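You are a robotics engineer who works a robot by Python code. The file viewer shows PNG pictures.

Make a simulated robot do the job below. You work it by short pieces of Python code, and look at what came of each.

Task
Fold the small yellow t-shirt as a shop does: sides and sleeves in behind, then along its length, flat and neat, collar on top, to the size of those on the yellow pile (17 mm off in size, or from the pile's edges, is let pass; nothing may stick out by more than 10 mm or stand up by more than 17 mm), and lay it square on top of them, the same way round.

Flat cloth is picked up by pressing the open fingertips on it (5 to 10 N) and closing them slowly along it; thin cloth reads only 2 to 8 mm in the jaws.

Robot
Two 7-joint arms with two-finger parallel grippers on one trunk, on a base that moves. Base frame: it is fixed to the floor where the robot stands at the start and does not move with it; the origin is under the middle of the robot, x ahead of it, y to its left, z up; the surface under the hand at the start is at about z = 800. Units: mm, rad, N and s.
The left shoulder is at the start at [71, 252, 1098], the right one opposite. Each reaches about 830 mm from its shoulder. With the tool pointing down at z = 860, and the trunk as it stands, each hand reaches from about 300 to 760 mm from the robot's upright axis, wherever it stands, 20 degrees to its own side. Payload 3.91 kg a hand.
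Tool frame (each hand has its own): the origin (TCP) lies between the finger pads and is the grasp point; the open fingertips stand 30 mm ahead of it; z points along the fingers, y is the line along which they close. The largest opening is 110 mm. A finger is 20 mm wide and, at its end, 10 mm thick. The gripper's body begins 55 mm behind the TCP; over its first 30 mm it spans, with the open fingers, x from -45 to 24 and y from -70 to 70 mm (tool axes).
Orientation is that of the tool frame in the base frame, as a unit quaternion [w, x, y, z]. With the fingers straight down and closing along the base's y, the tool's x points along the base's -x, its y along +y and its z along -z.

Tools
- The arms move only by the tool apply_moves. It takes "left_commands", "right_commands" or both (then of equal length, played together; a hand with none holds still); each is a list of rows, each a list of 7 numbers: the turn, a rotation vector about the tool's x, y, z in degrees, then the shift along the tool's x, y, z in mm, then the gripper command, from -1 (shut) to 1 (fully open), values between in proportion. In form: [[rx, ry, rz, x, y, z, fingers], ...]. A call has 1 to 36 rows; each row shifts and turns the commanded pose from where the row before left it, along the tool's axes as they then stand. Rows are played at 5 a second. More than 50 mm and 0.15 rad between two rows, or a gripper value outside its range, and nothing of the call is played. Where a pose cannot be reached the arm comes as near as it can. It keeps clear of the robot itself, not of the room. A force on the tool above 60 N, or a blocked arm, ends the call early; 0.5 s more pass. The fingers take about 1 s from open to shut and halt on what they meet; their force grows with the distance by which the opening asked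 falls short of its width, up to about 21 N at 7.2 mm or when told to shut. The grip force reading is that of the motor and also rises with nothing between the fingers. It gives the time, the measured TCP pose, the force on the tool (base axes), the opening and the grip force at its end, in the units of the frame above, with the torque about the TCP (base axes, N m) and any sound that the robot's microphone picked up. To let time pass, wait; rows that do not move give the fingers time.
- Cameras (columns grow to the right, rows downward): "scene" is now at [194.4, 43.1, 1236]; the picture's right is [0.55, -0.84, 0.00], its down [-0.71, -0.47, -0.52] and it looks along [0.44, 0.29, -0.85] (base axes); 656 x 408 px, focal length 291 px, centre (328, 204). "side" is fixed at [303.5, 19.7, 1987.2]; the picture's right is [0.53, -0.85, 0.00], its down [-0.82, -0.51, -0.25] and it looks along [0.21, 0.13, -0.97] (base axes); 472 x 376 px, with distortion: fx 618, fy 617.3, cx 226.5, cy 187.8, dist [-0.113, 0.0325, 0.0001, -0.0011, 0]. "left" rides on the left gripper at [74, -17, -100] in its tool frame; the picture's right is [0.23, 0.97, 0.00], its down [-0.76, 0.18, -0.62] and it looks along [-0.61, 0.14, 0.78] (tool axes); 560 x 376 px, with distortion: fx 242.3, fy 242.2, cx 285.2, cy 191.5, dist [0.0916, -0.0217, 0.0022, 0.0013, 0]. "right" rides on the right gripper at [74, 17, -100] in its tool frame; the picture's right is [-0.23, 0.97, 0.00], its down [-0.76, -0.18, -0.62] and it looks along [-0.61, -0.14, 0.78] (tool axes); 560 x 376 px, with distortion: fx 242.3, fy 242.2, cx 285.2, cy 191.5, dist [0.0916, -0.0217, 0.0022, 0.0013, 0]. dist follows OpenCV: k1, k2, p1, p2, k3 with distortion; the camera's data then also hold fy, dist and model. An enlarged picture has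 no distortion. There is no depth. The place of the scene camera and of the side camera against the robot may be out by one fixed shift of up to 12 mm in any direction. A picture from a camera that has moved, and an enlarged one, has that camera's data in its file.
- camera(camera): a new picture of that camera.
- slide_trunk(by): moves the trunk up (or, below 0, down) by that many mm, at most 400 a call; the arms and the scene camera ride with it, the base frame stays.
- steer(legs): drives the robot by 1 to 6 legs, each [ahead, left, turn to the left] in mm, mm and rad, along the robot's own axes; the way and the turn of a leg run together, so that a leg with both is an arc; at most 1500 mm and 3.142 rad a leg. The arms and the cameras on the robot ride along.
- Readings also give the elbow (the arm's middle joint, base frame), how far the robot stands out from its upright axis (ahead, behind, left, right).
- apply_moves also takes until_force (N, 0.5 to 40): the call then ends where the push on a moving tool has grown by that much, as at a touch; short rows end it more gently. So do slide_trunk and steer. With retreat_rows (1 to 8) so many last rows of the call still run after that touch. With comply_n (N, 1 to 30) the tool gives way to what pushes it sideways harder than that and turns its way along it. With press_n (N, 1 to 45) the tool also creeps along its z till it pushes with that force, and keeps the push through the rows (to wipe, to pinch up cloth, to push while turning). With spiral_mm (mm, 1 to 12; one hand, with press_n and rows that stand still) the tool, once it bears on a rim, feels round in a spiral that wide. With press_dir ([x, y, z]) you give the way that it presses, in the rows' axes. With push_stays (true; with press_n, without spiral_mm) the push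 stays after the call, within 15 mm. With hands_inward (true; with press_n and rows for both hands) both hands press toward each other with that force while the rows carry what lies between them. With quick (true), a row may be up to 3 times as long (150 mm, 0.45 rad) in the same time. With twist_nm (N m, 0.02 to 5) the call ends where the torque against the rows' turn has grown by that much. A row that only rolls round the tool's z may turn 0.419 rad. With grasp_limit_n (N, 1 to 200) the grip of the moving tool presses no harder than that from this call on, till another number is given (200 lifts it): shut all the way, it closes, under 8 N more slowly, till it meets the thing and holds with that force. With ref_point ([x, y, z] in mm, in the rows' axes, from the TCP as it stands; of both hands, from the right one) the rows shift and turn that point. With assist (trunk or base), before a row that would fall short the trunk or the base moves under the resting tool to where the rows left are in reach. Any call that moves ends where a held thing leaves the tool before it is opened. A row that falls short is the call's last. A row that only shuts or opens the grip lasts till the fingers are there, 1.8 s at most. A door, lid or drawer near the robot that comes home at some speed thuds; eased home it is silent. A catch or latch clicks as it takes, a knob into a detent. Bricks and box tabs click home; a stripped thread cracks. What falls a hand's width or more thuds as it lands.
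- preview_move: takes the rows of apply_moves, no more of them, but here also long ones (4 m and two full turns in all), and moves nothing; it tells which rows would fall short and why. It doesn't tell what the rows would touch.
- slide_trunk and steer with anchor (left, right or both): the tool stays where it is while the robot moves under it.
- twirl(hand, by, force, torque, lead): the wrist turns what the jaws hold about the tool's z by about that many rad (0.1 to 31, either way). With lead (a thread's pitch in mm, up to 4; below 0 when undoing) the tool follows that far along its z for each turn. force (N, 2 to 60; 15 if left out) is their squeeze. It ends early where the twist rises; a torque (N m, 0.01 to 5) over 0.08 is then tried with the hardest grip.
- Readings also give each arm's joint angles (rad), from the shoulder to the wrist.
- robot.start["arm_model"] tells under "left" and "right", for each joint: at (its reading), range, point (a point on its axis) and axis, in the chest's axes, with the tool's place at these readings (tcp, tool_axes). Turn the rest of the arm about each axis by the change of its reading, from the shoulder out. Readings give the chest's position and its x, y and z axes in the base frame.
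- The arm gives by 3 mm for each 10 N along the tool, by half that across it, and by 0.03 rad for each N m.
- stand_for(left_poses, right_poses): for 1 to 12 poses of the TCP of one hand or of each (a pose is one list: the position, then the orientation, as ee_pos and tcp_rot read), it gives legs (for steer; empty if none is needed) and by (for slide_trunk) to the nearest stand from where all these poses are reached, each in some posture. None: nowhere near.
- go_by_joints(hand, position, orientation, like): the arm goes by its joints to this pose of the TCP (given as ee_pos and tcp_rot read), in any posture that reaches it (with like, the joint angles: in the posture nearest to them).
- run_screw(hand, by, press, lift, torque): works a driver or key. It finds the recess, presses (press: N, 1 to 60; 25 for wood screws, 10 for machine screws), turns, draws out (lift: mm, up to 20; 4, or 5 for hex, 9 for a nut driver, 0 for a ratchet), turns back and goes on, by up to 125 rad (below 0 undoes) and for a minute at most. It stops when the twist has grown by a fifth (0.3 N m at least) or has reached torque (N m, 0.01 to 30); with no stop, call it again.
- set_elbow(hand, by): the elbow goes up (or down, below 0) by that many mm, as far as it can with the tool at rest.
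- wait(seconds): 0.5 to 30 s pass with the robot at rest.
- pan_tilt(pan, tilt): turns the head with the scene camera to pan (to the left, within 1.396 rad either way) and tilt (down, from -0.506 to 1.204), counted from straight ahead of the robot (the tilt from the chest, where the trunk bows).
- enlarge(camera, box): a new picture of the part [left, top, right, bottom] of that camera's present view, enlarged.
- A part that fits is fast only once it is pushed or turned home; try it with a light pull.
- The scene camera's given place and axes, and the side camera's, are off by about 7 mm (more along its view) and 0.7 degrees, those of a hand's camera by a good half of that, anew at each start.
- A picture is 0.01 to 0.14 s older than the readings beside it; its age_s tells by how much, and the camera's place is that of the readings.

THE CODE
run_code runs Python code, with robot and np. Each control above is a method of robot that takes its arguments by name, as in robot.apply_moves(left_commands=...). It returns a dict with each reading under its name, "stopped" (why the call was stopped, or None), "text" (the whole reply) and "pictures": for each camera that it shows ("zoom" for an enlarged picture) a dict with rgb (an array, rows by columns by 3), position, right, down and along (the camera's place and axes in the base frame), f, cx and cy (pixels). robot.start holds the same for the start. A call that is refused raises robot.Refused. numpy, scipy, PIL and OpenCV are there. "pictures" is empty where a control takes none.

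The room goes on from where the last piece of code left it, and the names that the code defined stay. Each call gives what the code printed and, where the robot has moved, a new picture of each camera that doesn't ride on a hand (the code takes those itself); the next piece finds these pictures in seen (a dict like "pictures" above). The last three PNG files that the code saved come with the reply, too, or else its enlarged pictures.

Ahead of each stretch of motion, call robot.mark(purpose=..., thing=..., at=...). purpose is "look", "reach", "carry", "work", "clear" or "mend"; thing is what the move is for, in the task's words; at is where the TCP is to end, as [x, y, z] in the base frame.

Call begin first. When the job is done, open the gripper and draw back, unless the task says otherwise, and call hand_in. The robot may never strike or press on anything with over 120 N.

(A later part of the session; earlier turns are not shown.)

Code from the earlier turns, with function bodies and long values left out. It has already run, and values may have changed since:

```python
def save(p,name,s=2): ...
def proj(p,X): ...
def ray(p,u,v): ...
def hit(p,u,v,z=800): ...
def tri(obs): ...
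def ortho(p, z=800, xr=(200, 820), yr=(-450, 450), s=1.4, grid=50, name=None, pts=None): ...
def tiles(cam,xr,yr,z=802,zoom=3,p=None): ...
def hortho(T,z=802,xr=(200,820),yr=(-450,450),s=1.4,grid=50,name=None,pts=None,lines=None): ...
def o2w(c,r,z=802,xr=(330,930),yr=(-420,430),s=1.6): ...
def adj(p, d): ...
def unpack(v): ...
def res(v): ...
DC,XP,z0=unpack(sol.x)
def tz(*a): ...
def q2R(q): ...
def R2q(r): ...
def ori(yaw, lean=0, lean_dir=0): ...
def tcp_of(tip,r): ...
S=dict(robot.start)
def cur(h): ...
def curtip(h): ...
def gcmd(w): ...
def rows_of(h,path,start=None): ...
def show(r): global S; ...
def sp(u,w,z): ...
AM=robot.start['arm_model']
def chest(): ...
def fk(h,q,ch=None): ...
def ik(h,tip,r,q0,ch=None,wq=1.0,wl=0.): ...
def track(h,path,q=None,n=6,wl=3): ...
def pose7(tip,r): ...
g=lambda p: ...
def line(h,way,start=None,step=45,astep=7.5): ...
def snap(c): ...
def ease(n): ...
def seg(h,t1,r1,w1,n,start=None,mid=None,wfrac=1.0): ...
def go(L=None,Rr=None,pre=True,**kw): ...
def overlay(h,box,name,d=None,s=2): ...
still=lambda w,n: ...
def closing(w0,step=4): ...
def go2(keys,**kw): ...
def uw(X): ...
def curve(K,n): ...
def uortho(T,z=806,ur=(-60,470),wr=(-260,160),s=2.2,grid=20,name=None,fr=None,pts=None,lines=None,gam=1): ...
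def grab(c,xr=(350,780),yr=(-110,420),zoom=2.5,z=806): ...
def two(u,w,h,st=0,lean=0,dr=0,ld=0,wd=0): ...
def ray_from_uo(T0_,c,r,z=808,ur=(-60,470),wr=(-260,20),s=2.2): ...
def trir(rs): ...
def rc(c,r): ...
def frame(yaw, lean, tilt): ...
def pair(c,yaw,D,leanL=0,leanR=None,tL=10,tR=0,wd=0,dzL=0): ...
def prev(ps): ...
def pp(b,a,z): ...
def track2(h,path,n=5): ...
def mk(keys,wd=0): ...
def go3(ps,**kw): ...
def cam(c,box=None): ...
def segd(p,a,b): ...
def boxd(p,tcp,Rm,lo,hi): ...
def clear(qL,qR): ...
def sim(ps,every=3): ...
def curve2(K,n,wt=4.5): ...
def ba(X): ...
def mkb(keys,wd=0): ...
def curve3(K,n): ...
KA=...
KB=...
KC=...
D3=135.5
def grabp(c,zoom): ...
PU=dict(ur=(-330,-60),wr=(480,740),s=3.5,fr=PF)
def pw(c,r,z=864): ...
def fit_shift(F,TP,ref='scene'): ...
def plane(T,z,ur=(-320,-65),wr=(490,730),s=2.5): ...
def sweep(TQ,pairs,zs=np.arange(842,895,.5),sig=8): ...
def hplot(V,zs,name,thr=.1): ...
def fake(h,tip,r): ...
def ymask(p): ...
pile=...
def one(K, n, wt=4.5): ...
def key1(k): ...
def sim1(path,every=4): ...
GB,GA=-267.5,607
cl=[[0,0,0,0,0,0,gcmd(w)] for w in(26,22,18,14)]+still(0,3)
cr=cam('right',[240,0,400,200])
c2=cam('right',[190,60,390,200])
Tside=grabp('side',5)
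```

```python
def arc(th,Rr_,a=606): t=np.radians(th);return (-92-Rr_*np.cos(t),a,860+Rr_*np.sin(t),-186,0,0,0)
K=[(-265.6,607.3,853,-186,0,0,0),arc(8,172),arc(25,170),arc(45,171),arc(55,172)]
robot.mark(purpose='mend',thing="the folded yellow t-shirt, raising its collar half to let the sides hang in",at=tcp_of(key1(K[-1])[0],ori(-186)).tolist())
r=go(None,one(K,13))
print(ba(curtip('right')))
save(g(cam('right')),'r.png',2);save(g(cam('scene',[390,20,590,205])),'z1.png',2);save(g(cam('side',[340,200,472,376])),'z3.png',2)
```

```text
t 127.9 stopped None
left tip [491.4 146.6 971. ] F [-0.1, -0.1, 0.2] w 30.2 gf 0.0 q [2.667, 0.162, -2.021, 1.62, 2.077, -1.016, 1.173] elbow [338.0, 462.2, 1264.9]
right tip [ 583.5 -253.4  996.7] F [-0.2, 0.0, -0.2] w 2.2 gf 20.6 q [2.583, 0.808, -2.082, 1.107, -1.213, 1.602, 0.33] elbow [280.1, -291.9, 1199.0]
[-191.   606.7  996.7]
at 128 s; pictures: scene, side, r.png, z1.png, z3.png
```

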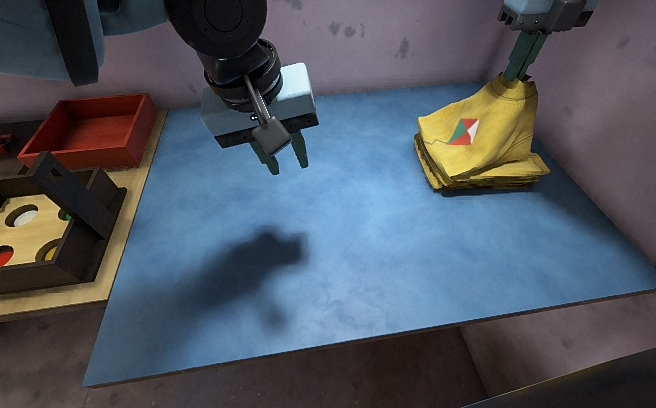

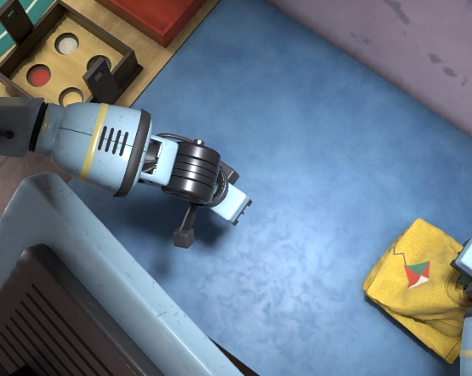

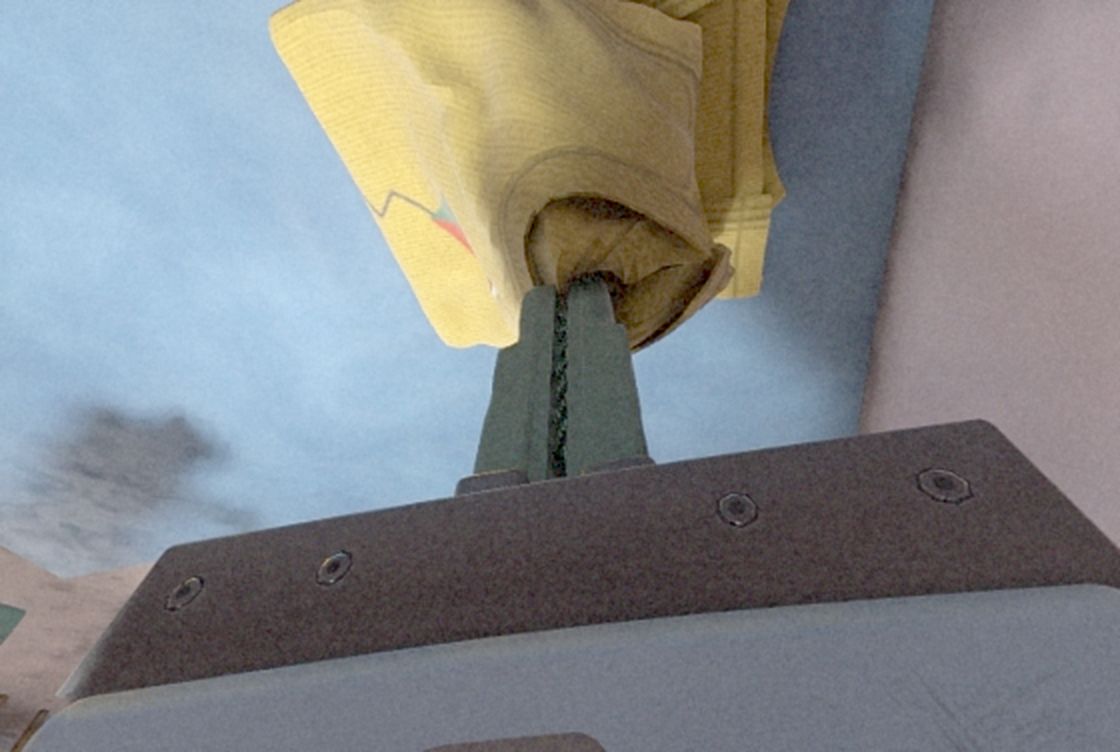

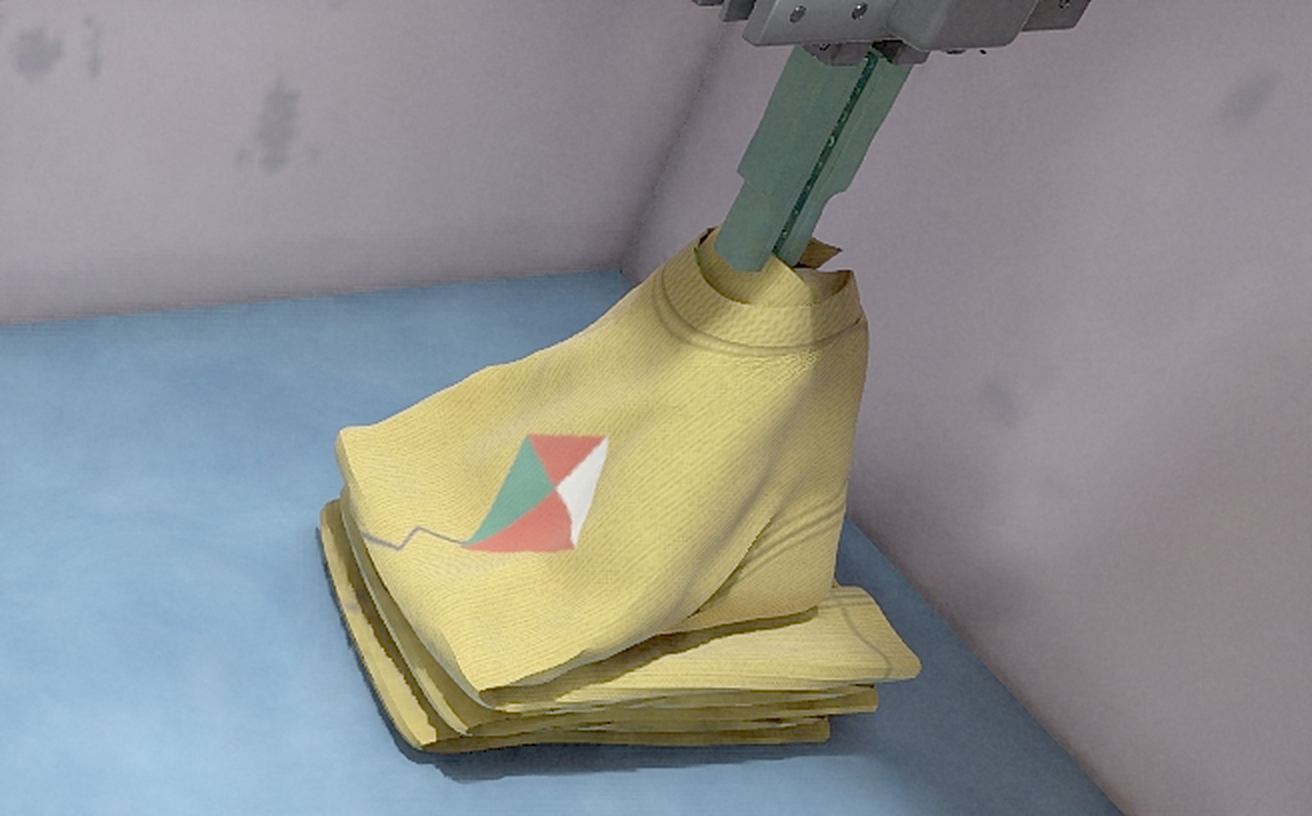

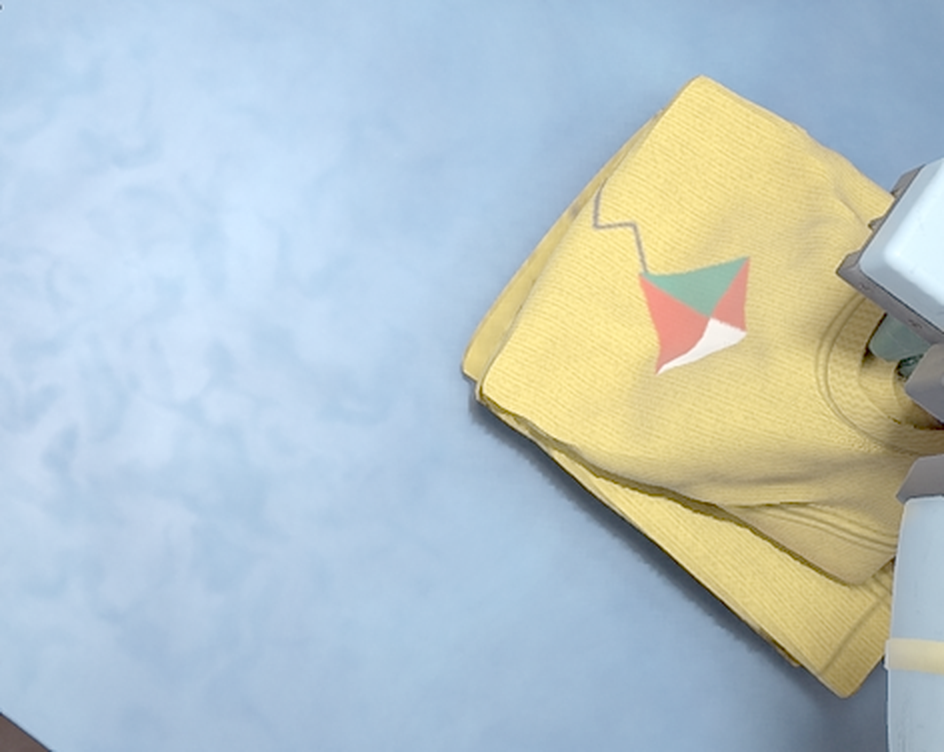

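```python
import inspect
print(curtip('right'), ba(curtip('right')))
for c,n in (('scene','a.png'),('side','b.png'),('right','c.png')):
    p=cam(c,None) if False else snap(c)
    save(p,n,2)
```

```text
[ 583.454 -253.407  996.701] [-191.   606.7  996.7]
at 128 s; pictures: a.png, b.png, c.png
```

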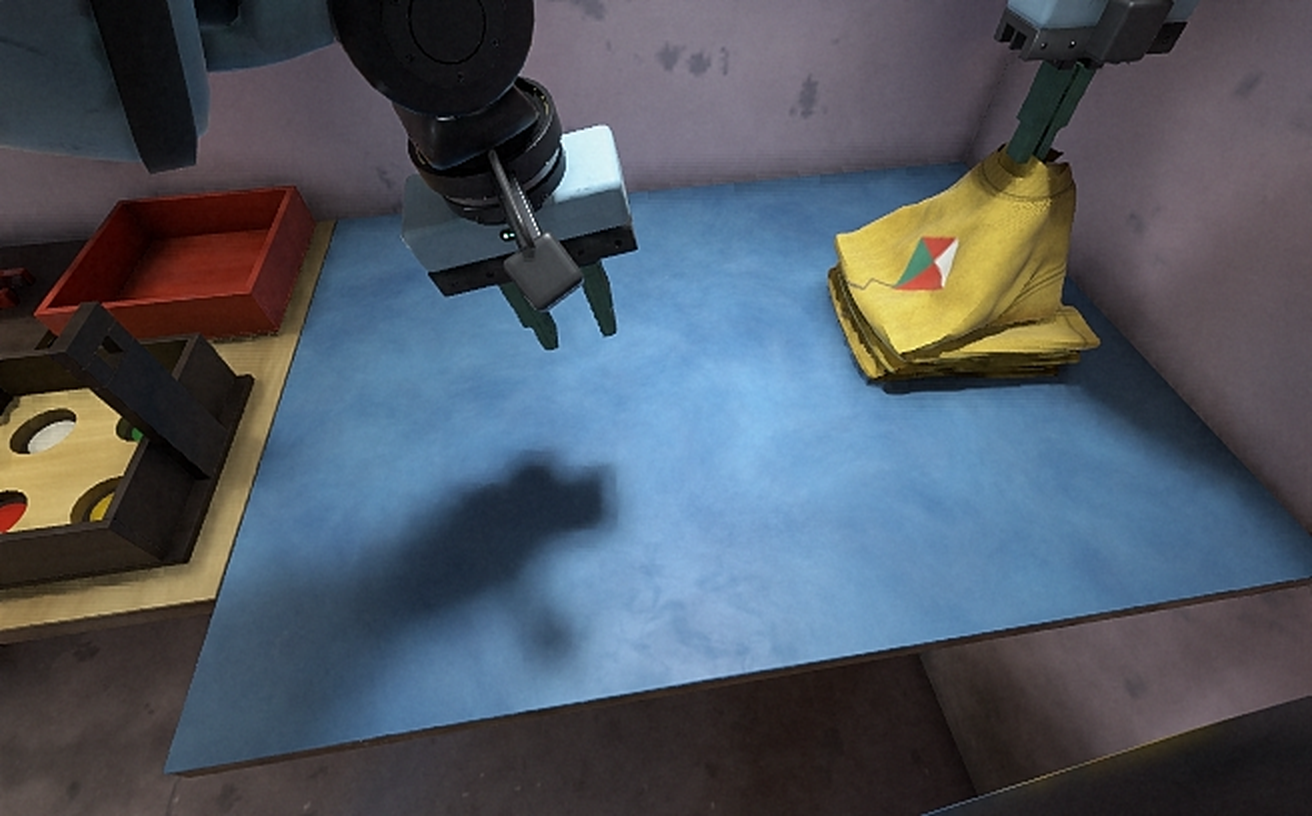

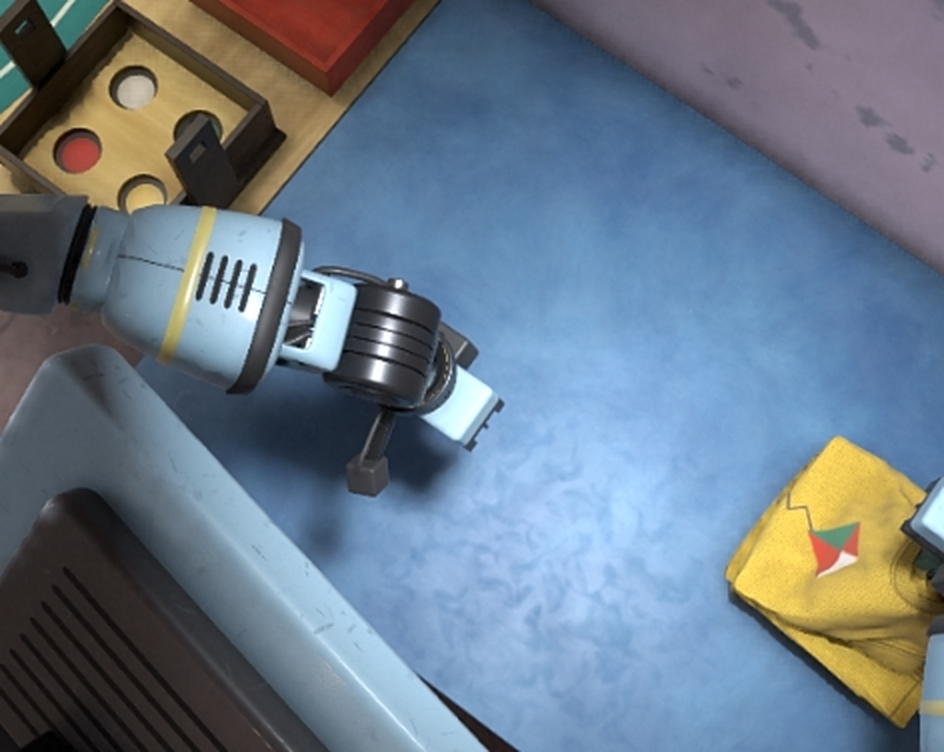

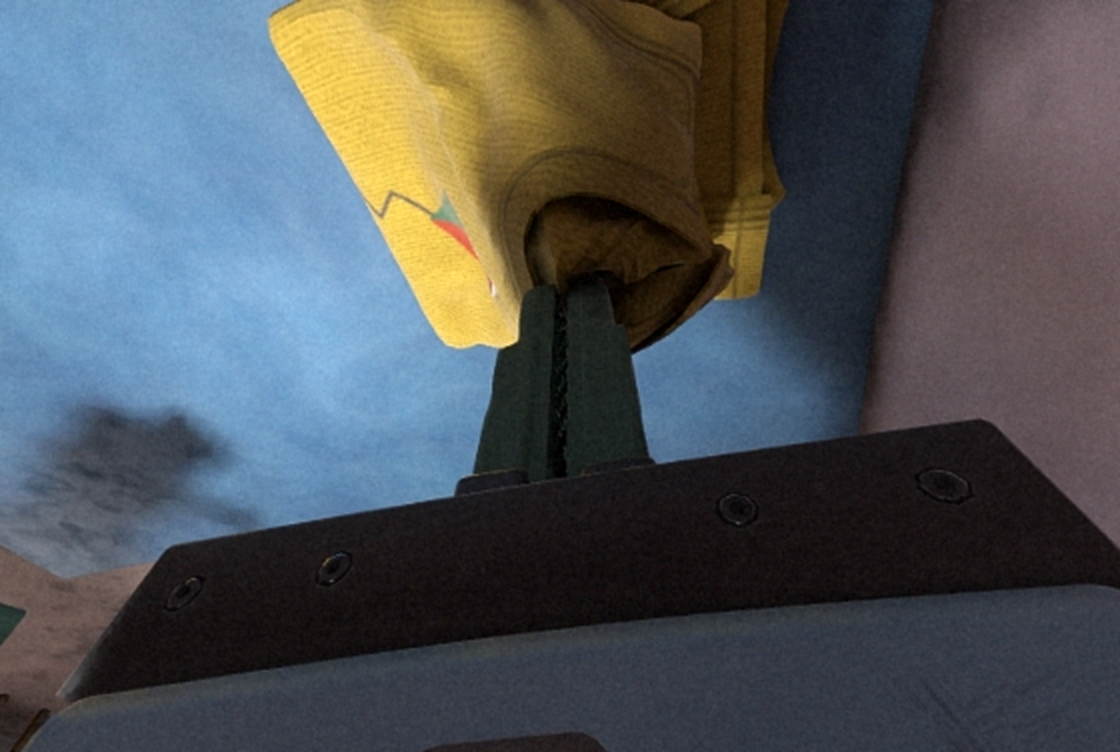

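```python
p=cam('scene',[400,60,570,210]);print(p['rgb'].shape);save(g(p['rgb']) if True else p,'a.png',1.6)
p=cam('side',[352,205,472,376]);save(p,'b.png',1.6)
p=cam('right',[120,0,420,190]);save(g(p['rgb']),'c.png',1.8)
```

```text
(408, 656, 3)
Traceback (most recent call last):
  File "code71", line 1, in <module>
    p=cam('scene',[400,60,570,210]);print(p['rgb'].shape);save(g(p['rgb']) if True else p,'a.png',1.6)
                                                               ~^^^^^^^^^^
  File "code13", line 4, in <lambda>
    g=lambda p:(255*(p['rgb']/255.)**.5).astype(np.uint8)
                     ~^^^^^^^
IndexError: only integers, slices (`:`), ellipsis (`...`), numpy.newaxis (`None`) and integer or boolean arrays are valid indices
at 128 s; pictures: 432_zoom.png
```

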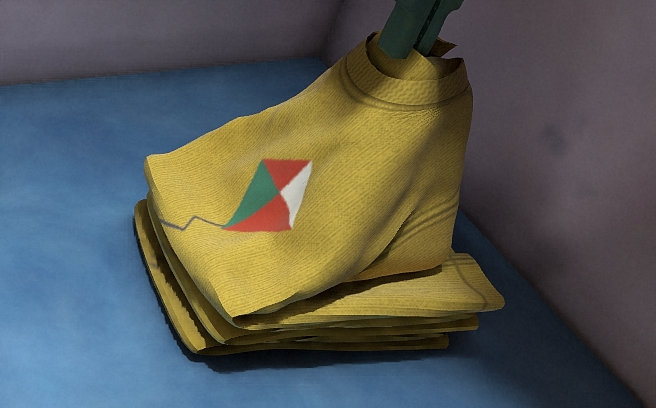

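```python
p=cam('scene',[410,70,560,200]);save(g(p),'a.png',2);PS=p
p=cam('side',[352,205,472,376]);save(p,'b.png',2);PD=p
p=cam('right',[120,0,420,190]);save(g(p),'c.png',2);PR=p
```

```text
at 128 s; pictures: a.png, b.png, c.png
```

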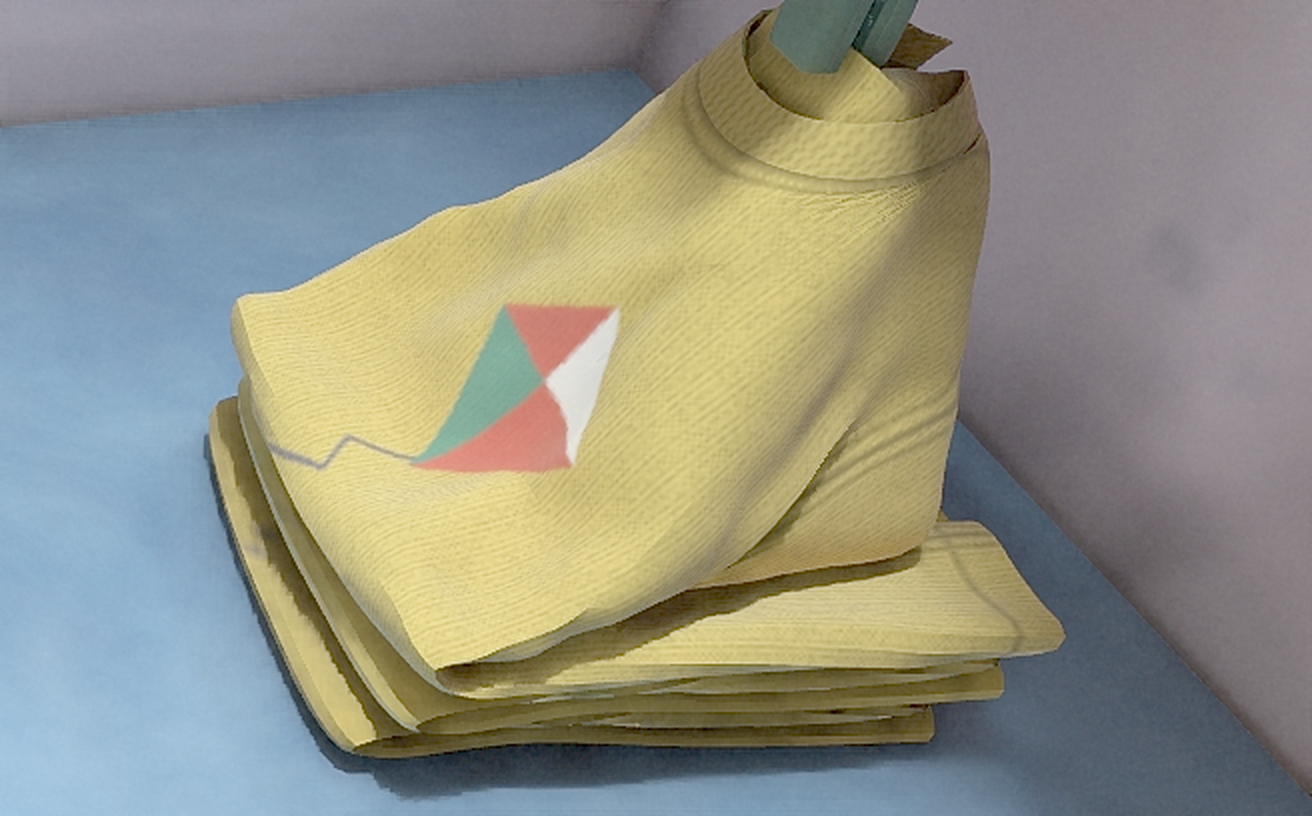

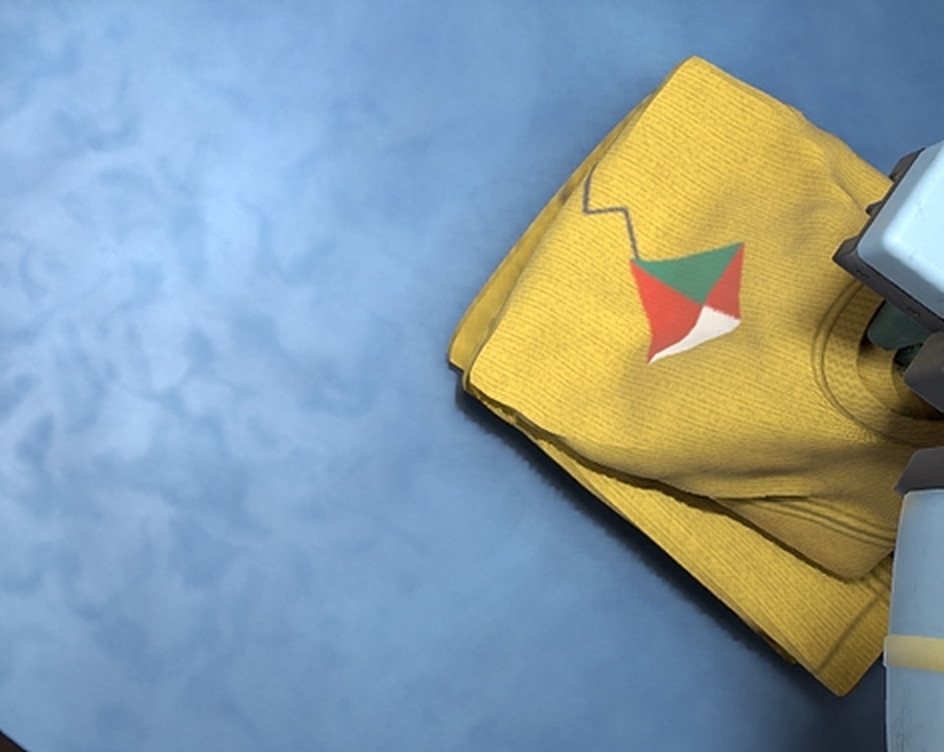

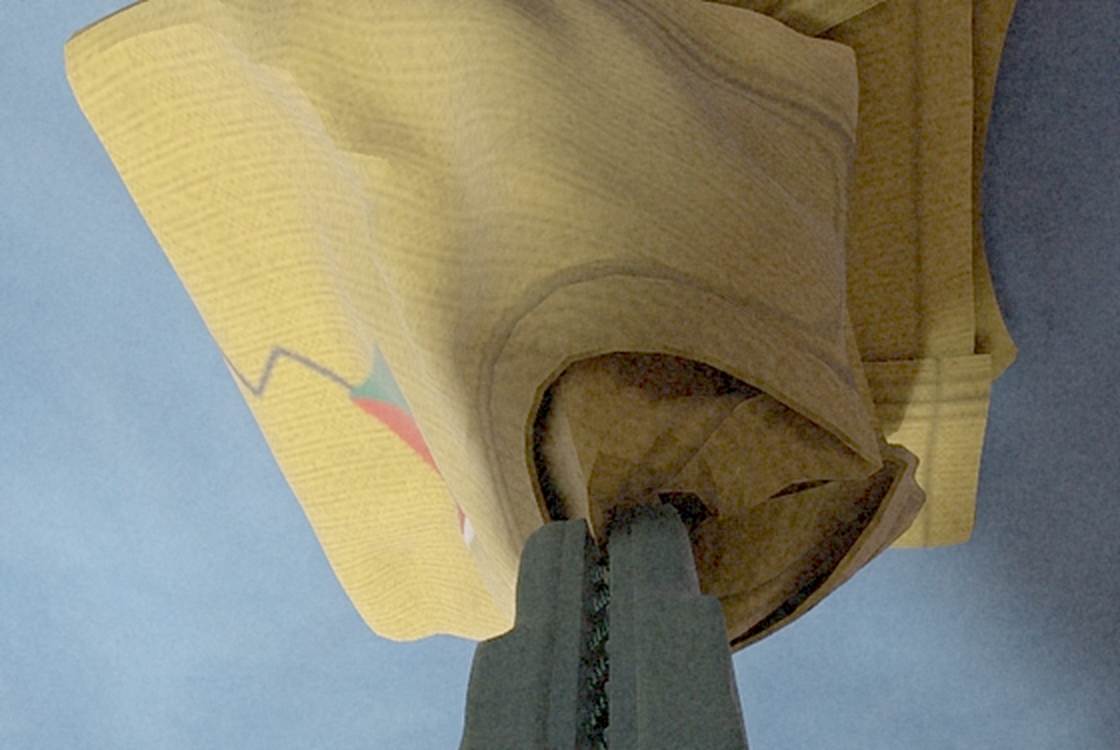

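```python
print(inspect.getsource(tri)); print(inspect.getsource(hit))
try:
    print(tri([(PS,(460,274)),(PD,(425,291.5))]))
except Exception as e: print('e',e)
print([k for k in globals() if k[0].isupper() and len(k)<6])
import os;print(sorted(os.listdir('.'))[:200])
T0=[adj(robot.start['pictures']['side'],DC['side'])]
uortho(T0,z=806,ur=(-60,470),wr=(-300,300),s=1.8,name='a.png');
```

```text
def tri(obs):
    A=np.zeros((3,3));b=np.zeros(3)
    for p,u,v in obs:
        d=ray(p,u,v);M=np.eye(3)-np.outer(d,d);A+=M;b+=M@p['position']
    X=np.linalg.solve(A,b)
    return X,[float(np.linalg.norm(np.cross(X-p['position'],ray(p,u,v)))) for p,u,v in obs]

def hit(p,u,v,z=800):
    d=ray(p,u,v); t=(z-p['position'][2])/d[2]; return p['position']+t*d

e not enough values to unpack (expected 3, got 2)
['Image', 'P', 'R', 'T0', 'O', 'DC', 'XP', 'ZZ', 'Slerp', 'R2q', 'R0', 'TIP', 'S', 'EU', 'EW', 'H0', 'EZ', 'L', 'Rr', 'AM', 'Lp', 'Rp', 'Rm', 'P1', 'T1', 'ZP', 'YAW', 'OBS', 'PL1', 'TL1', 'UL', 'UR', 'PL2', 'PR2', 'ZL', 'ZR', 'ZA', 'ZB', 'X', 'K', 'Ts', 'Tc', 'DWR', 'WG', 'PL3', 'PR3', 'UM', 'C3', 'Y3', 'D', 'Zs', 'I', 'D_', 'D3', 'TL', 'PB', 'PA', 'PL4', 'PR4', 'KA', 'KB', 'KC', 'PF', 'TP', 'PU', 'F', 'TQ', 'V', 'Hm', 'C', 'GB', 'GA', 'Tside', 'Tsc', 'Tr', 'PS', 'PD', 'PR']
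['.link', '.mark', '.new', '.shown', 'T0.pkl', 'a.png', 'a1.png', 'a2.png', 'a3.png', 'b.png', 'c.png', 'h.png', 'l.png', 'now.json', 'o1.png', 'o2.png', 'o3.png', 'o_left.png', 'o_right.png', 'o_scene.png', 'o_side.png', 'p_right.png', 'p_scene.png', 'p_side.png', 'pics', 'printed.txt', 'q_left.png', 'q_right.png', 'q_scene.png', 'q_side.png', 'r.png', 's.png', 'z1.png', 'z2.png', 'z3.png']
at 128 s; pictures: a.png
```

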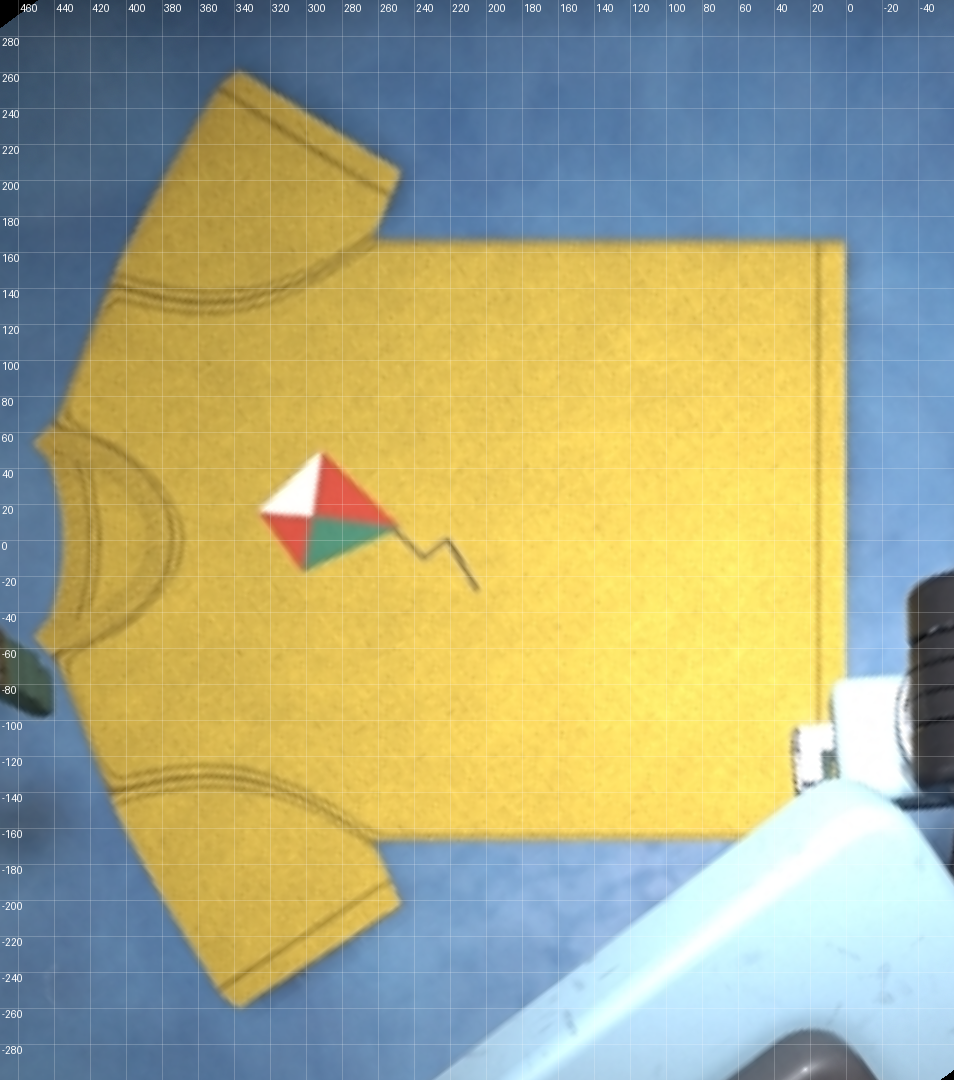

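```python
X,e=tri([(PS,460,274),(PD,425,291.5)]);print('near corner',ba(X),e)
for nm,uv in dict(armhole=(479,200),collar=(484,35),neckseam=(494,75),crease_top=(428,212),crease_bot=(350,294),foldcorner=(220,333),hemcorner=(532,318)).items():
    print(nm,[ba(hit(PS,*uv,z=z)) for z in (860,900,950,990)])
print('far corner',[ba(hit(PR,428,23,z=z)) for z in (860,870,880)])
print('far armhole',[ba(hit(PR,427,68,z=z)) for z in (890,905,920)])
print('far collar',[ba(hit(PR,440,232,z=z)) for z in (980,990,1000)])
p=cam('right',[230,0,400,110]);save(g(p),'a.png',2)
p=snap('left');save(g(p),'b.png',2)
```

```text
near corner [-258.1  547.7  859.2] [1.5032856775113383, 1.5032856775113892]
armhole [array([-308.9,  614.2,  860. ]), array([-258.6,  569.5,  900. ]), array([-195.6,  513.6,  950. ]), array([-145.2,  468.9,  990. ])]
collar [array([-433.2,  811.7,  860. ]), array([-370.1,  746.8,  900. ]), array([-291.3,  665.7,  950. ]), array([-228.2,  600.8,  990. ])]
neckseam [array([-406.9,  755.2,  860. ]), array([-346.6,  696.1,  900. ]), array([-271.1,  622.2,  950. ]), array([-210.7,  563.1,  990. ])]
crease_top [array([-268.5,  607.2,  860. ]), array([-222.3,  563.2,  900. ]), array([-164.5,  508.3,  950. ]), array([-118.3,  464.3,  990. ])]
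crease_bot [array([-180.1,  540.7,  860. ]), array([-142.9,  503.5,  900. ]), array([-96.4, 457.1, 950. ]), array([-59.3, 419.9, 990. ])]
foldcorner [array([-88.7, 520.3, 860. ]), array([-60.9, 485.2, 900. ]), array([-26.1, 441.3, 950. ]), array([  1.7, 406.3, 990. ])]
hemcorner [array([-277.1,  506.2,  860. ]), array([-230. ,  472.5,  900. ]), array([-171.1,  430.5,  950. ]), array([-124. ,  396.9,  990. ])]
far corner [array([-260.6,  652.5,  860. ]), array([-258.7,  653.5,  870. ]), array([-256.7,  654.6,  880. ])]
far armhole [array([-253.2,  639.7,  890. ]), array([-250.4,  642.3,  905. ]), array([-247.6,  645. ,  920. ])]
far collar [array([-237.1,  607.6,  980. ]), array([-235.2,  612.6,  990. ]), array([-233.3,  617.7, 1000. ])]
at 128 s; pictures: a.png, b.png
```

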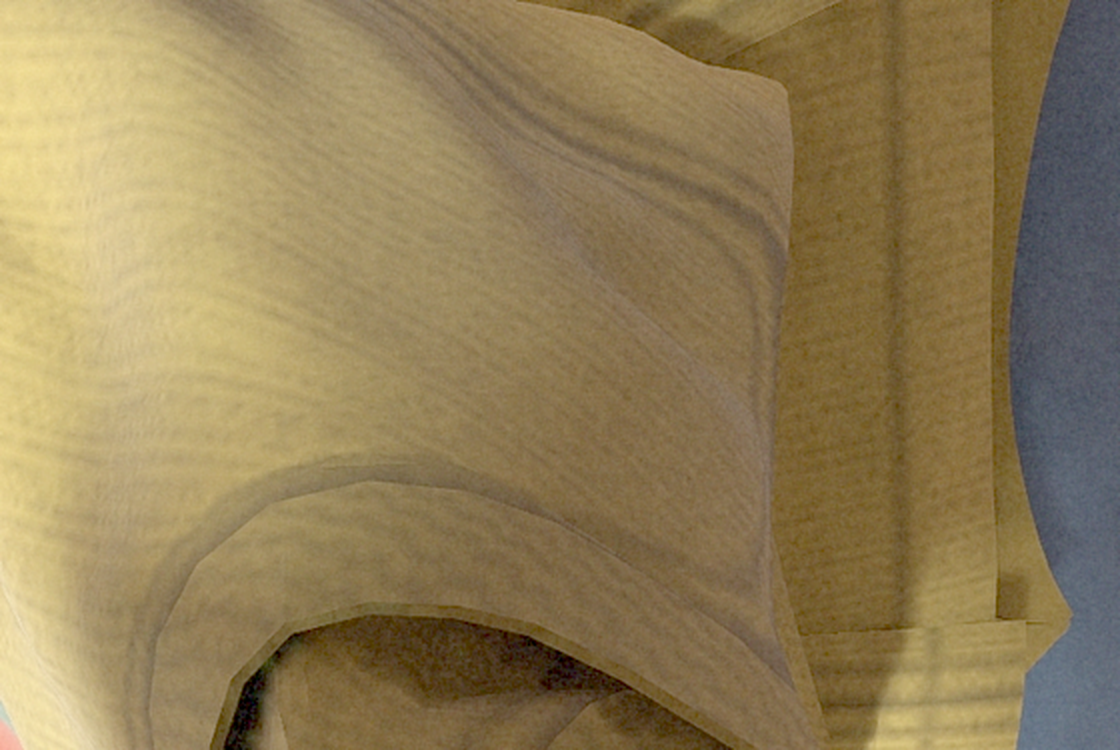

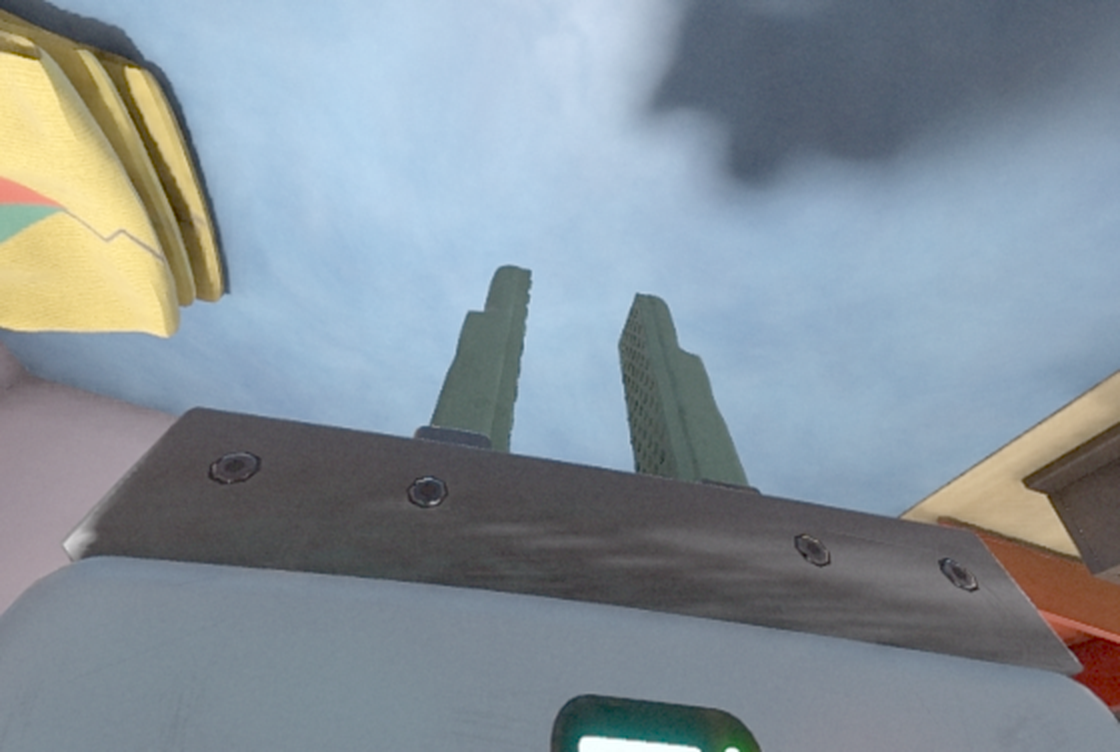

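```python
def arc2(th,Rr_,a=606): t=np.radians(th);return (-85-Rr_*np.cos(t),a,853+Rr_*np.sin(t),-186,0,0,0)
b0=ba(curtip('right'))
K=[(b0[0],b0[1],b0[2],-186,0,0,0),arc2(68,180),arc2(83,181),arc2(98,181)]
path=one(K,12);sim1(path)
robot.mark(purpose='mend',thing='small yellow t-shirt: free the sleeves so the shoulders fold in again',at=[float(x) for x in tcp_of(path[-1][0],path[-1][1])])
r=go(None,path)
print(ba(curtip('right')))
p=cam('scene',[380,40,560,200]);save(g(p),'a.png',2);PS=p
p=cam('side',[332,195,472,376]);save(p,'b.png',2);PD=p
p=cam('right');save(g(p),'c.png',2);PR=p
```

```text
3 [-154.8  606.  1018.9] 330 362 140 [ 287. -283. 1202.] err 0.0 [ 2.57  0.78 -1.97  1.13 -1.25  1.66  0.41]
7 [-102.2  606.  1032.7] 290 324 162 [ 302. -261. 1209.] err 0.0 [ 2.56  0.7  -1.92  1.15 -1.24  1.68  0.52]
11 [ -59.8  606.  1032.2] 260 292 183 [ 315. -242. 1211.] err 0.0 [ 2.54  0.63 -1.89  1.16 -1.23  1.67  0.6 ]
t 131.2 stopped None
left tip [491.4 146.4 970.7] F [-0.1, 0.0, 0.0] w 30.2 gf 0.1 q [2.667, 0.162, -2.021, 1.62, 2.077, -1.016, 1.173] elbow [338.0, 462.2, 1264.9]
right tip [ 596.1 -123.8 1031.5] F [-0.5, 0.4, -0.2] w 2.2 gf 20.7 q [2.611, 0.609, -2.028, 1.164, -1.136, 1.611, 0.572] elbow [310.1, -238.0, 1226.8]
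[ -60.8  605.7 1031.5]
at 132 s; pictures: scene, side, a.png, b.png, c.png
```

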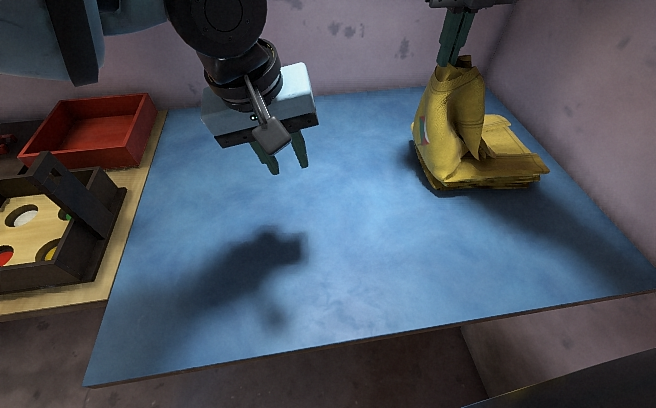

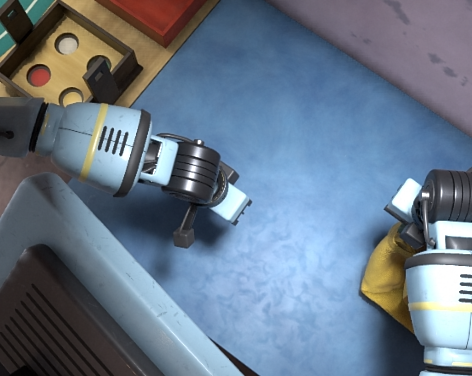

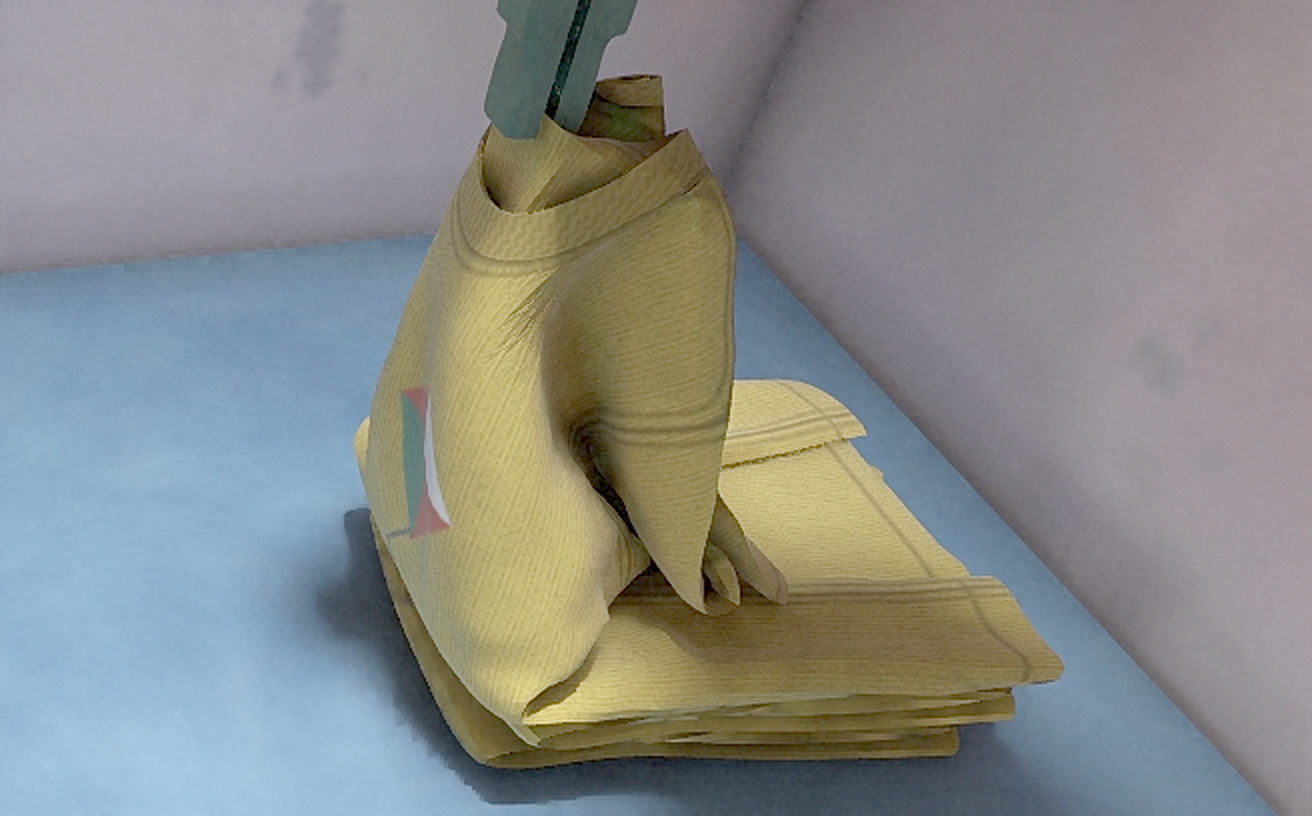

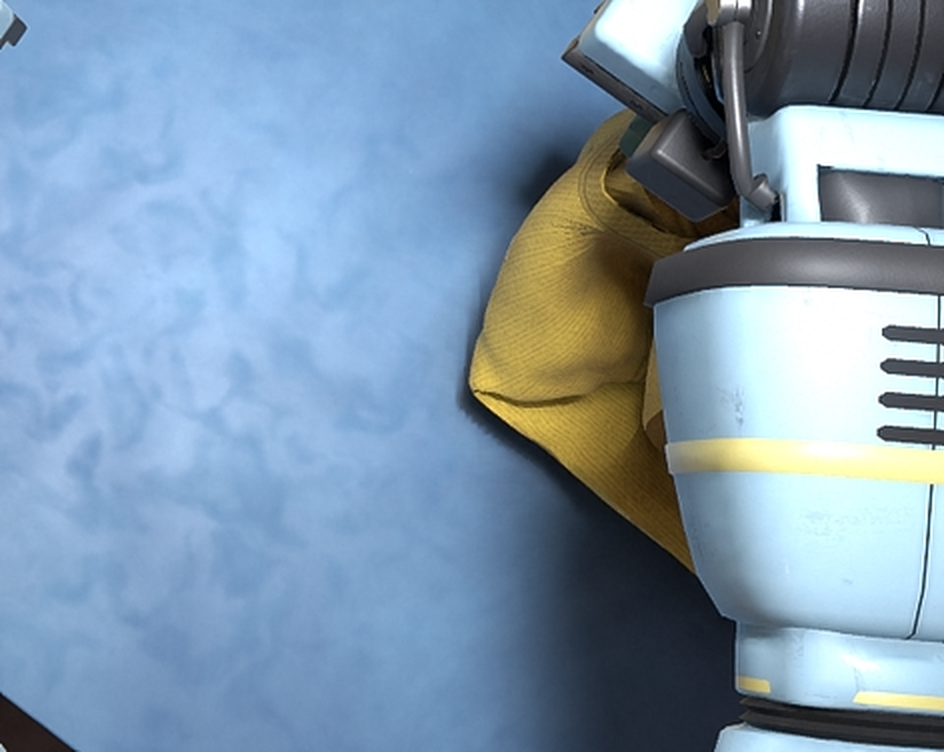

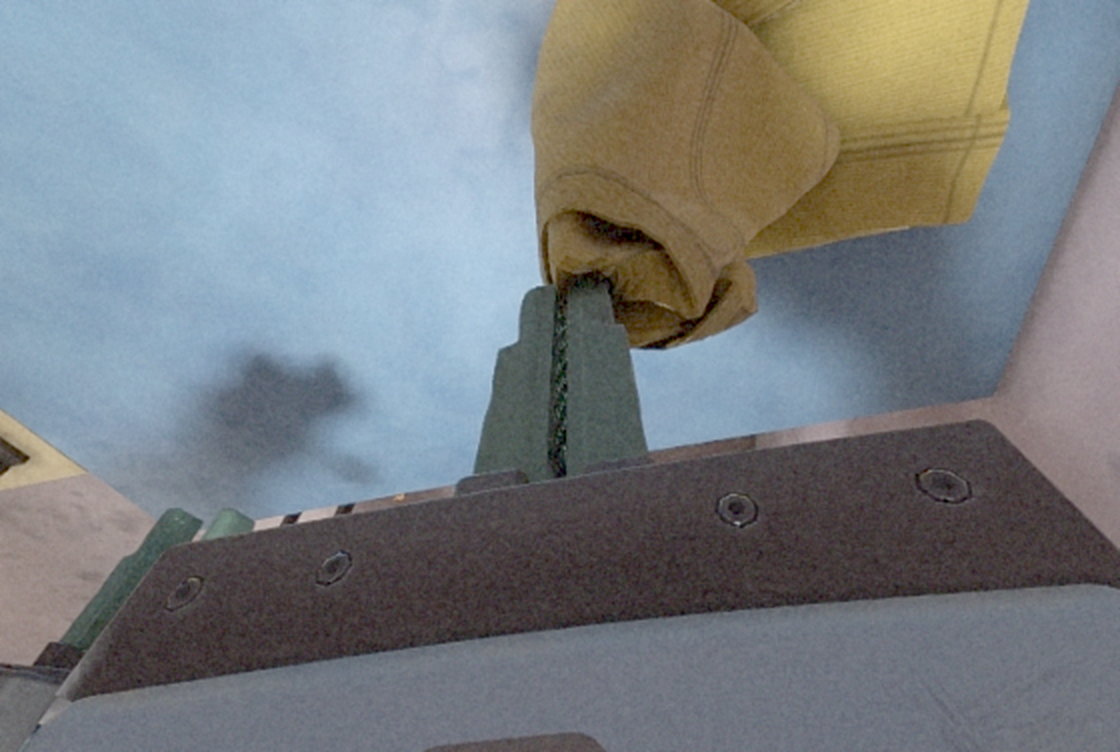

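```python
p=cam('scene')
for uv in ((85,385),(370,338),(655,291),(168,111),(484,82)): print(uv,hit(p,*uv,z=800).round(0))
print({k:v for k,v in robot.start.items() if k not in('pictures','text','arm_model')})
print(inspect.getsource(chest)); print(AM['right']['range'],AM['left']['range'])
print(fk('right',np.array(S['right_joint angles']))[2])
print(D3,KA,KB,KC)
print(robot.start['text'][:1500])
```

```text
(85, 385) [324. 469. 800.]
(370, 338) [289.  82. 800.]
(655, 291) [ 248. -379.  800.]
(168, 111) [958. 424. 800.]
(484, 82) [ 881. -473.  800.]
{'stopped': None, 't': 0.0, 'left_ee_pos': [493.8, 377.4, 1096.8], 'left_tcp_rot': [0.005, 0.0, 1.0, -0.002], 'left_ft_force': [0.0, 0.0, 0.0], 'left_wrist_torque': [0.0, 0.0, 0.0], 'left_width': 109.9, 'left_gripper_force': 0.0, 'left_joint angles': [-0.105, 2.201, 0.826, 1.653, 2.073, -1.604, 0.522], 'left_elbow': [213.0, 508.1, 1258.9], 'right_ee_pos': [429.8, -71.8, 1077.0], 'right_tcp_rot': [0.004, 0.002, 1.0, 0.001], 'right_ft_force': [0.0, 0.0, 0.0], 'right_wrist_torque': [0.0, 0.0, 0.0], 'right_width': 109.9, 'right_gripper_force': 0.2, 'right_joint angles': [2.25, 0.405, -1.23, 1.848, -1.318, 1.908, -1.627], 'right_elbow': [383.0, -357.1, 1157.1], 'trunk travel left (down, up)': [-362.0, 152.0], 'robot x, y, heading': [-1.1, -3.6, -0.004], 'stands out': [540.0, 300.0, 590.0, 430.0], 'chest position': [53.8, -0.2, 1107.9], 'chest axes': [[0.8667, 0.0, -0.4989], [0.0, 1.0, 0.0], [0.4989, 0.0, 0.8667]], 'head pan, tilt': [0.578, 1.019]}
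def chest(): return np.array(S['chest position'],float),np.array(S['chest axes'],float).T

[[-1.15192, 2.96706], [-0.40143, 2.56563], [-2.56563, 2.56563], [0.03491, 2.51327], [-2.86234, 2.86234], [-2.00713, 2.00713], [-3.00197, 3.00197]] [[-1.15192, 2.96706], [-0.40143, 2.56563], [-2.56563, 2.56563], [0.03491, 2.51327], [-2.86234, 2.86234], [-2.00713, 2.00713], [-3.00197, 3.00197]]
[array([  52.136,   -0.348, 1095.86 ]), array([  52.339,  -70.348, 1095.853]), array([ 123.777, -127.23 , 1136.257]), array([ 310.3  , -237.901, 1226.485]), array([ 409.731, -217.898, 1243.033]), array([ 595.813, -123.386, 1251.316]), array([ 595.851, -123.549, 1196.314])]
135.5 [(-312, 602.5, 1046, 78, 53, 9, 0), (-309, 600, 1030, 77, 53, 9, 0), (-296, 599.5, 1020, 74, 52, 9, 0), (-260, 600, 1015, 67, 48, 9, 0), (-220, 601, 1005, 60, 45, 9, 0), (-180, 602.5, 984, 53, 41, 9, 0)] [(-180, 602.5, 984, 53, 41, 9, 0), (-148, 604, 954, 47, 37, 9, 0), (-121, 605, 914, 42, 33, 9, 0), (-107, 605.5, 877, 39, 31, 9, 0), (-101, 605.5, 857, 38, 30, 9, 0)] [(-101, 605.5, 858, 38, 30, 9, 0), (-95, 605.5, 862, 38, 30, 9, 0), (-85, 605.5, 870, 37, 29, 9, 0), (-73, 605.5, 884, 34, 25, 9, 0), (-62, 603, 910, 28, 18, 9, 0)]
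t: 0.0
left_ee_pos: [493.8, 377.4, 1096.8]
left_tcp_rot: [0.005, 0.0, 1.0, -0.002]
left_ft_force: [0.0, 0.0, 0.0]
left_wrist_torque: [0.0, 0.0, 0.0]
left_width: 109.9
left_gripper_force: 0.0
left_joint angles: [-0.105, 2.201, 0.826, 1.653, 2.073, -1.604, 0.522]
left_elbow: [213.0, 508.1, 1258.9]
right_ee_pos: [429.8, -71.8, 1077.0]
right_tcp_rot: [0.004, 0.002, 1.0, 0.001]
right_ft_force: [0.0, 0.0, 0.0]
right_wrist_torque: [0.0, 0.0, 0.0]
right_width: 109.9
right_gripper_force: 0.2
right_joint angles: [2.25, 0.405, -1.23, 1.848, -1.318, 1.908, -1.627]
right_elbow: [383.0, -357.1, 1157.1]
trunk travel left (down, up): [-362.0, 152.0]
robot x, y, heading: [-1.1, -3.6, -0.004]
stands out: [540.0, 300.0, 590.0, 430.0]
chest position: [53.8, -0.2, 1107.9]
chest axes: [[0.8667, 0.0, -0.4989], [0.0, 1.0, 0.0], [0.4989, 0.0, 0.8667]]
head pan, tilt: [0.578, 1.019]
at 132 s; pictures: none, as the robot has not moved
```

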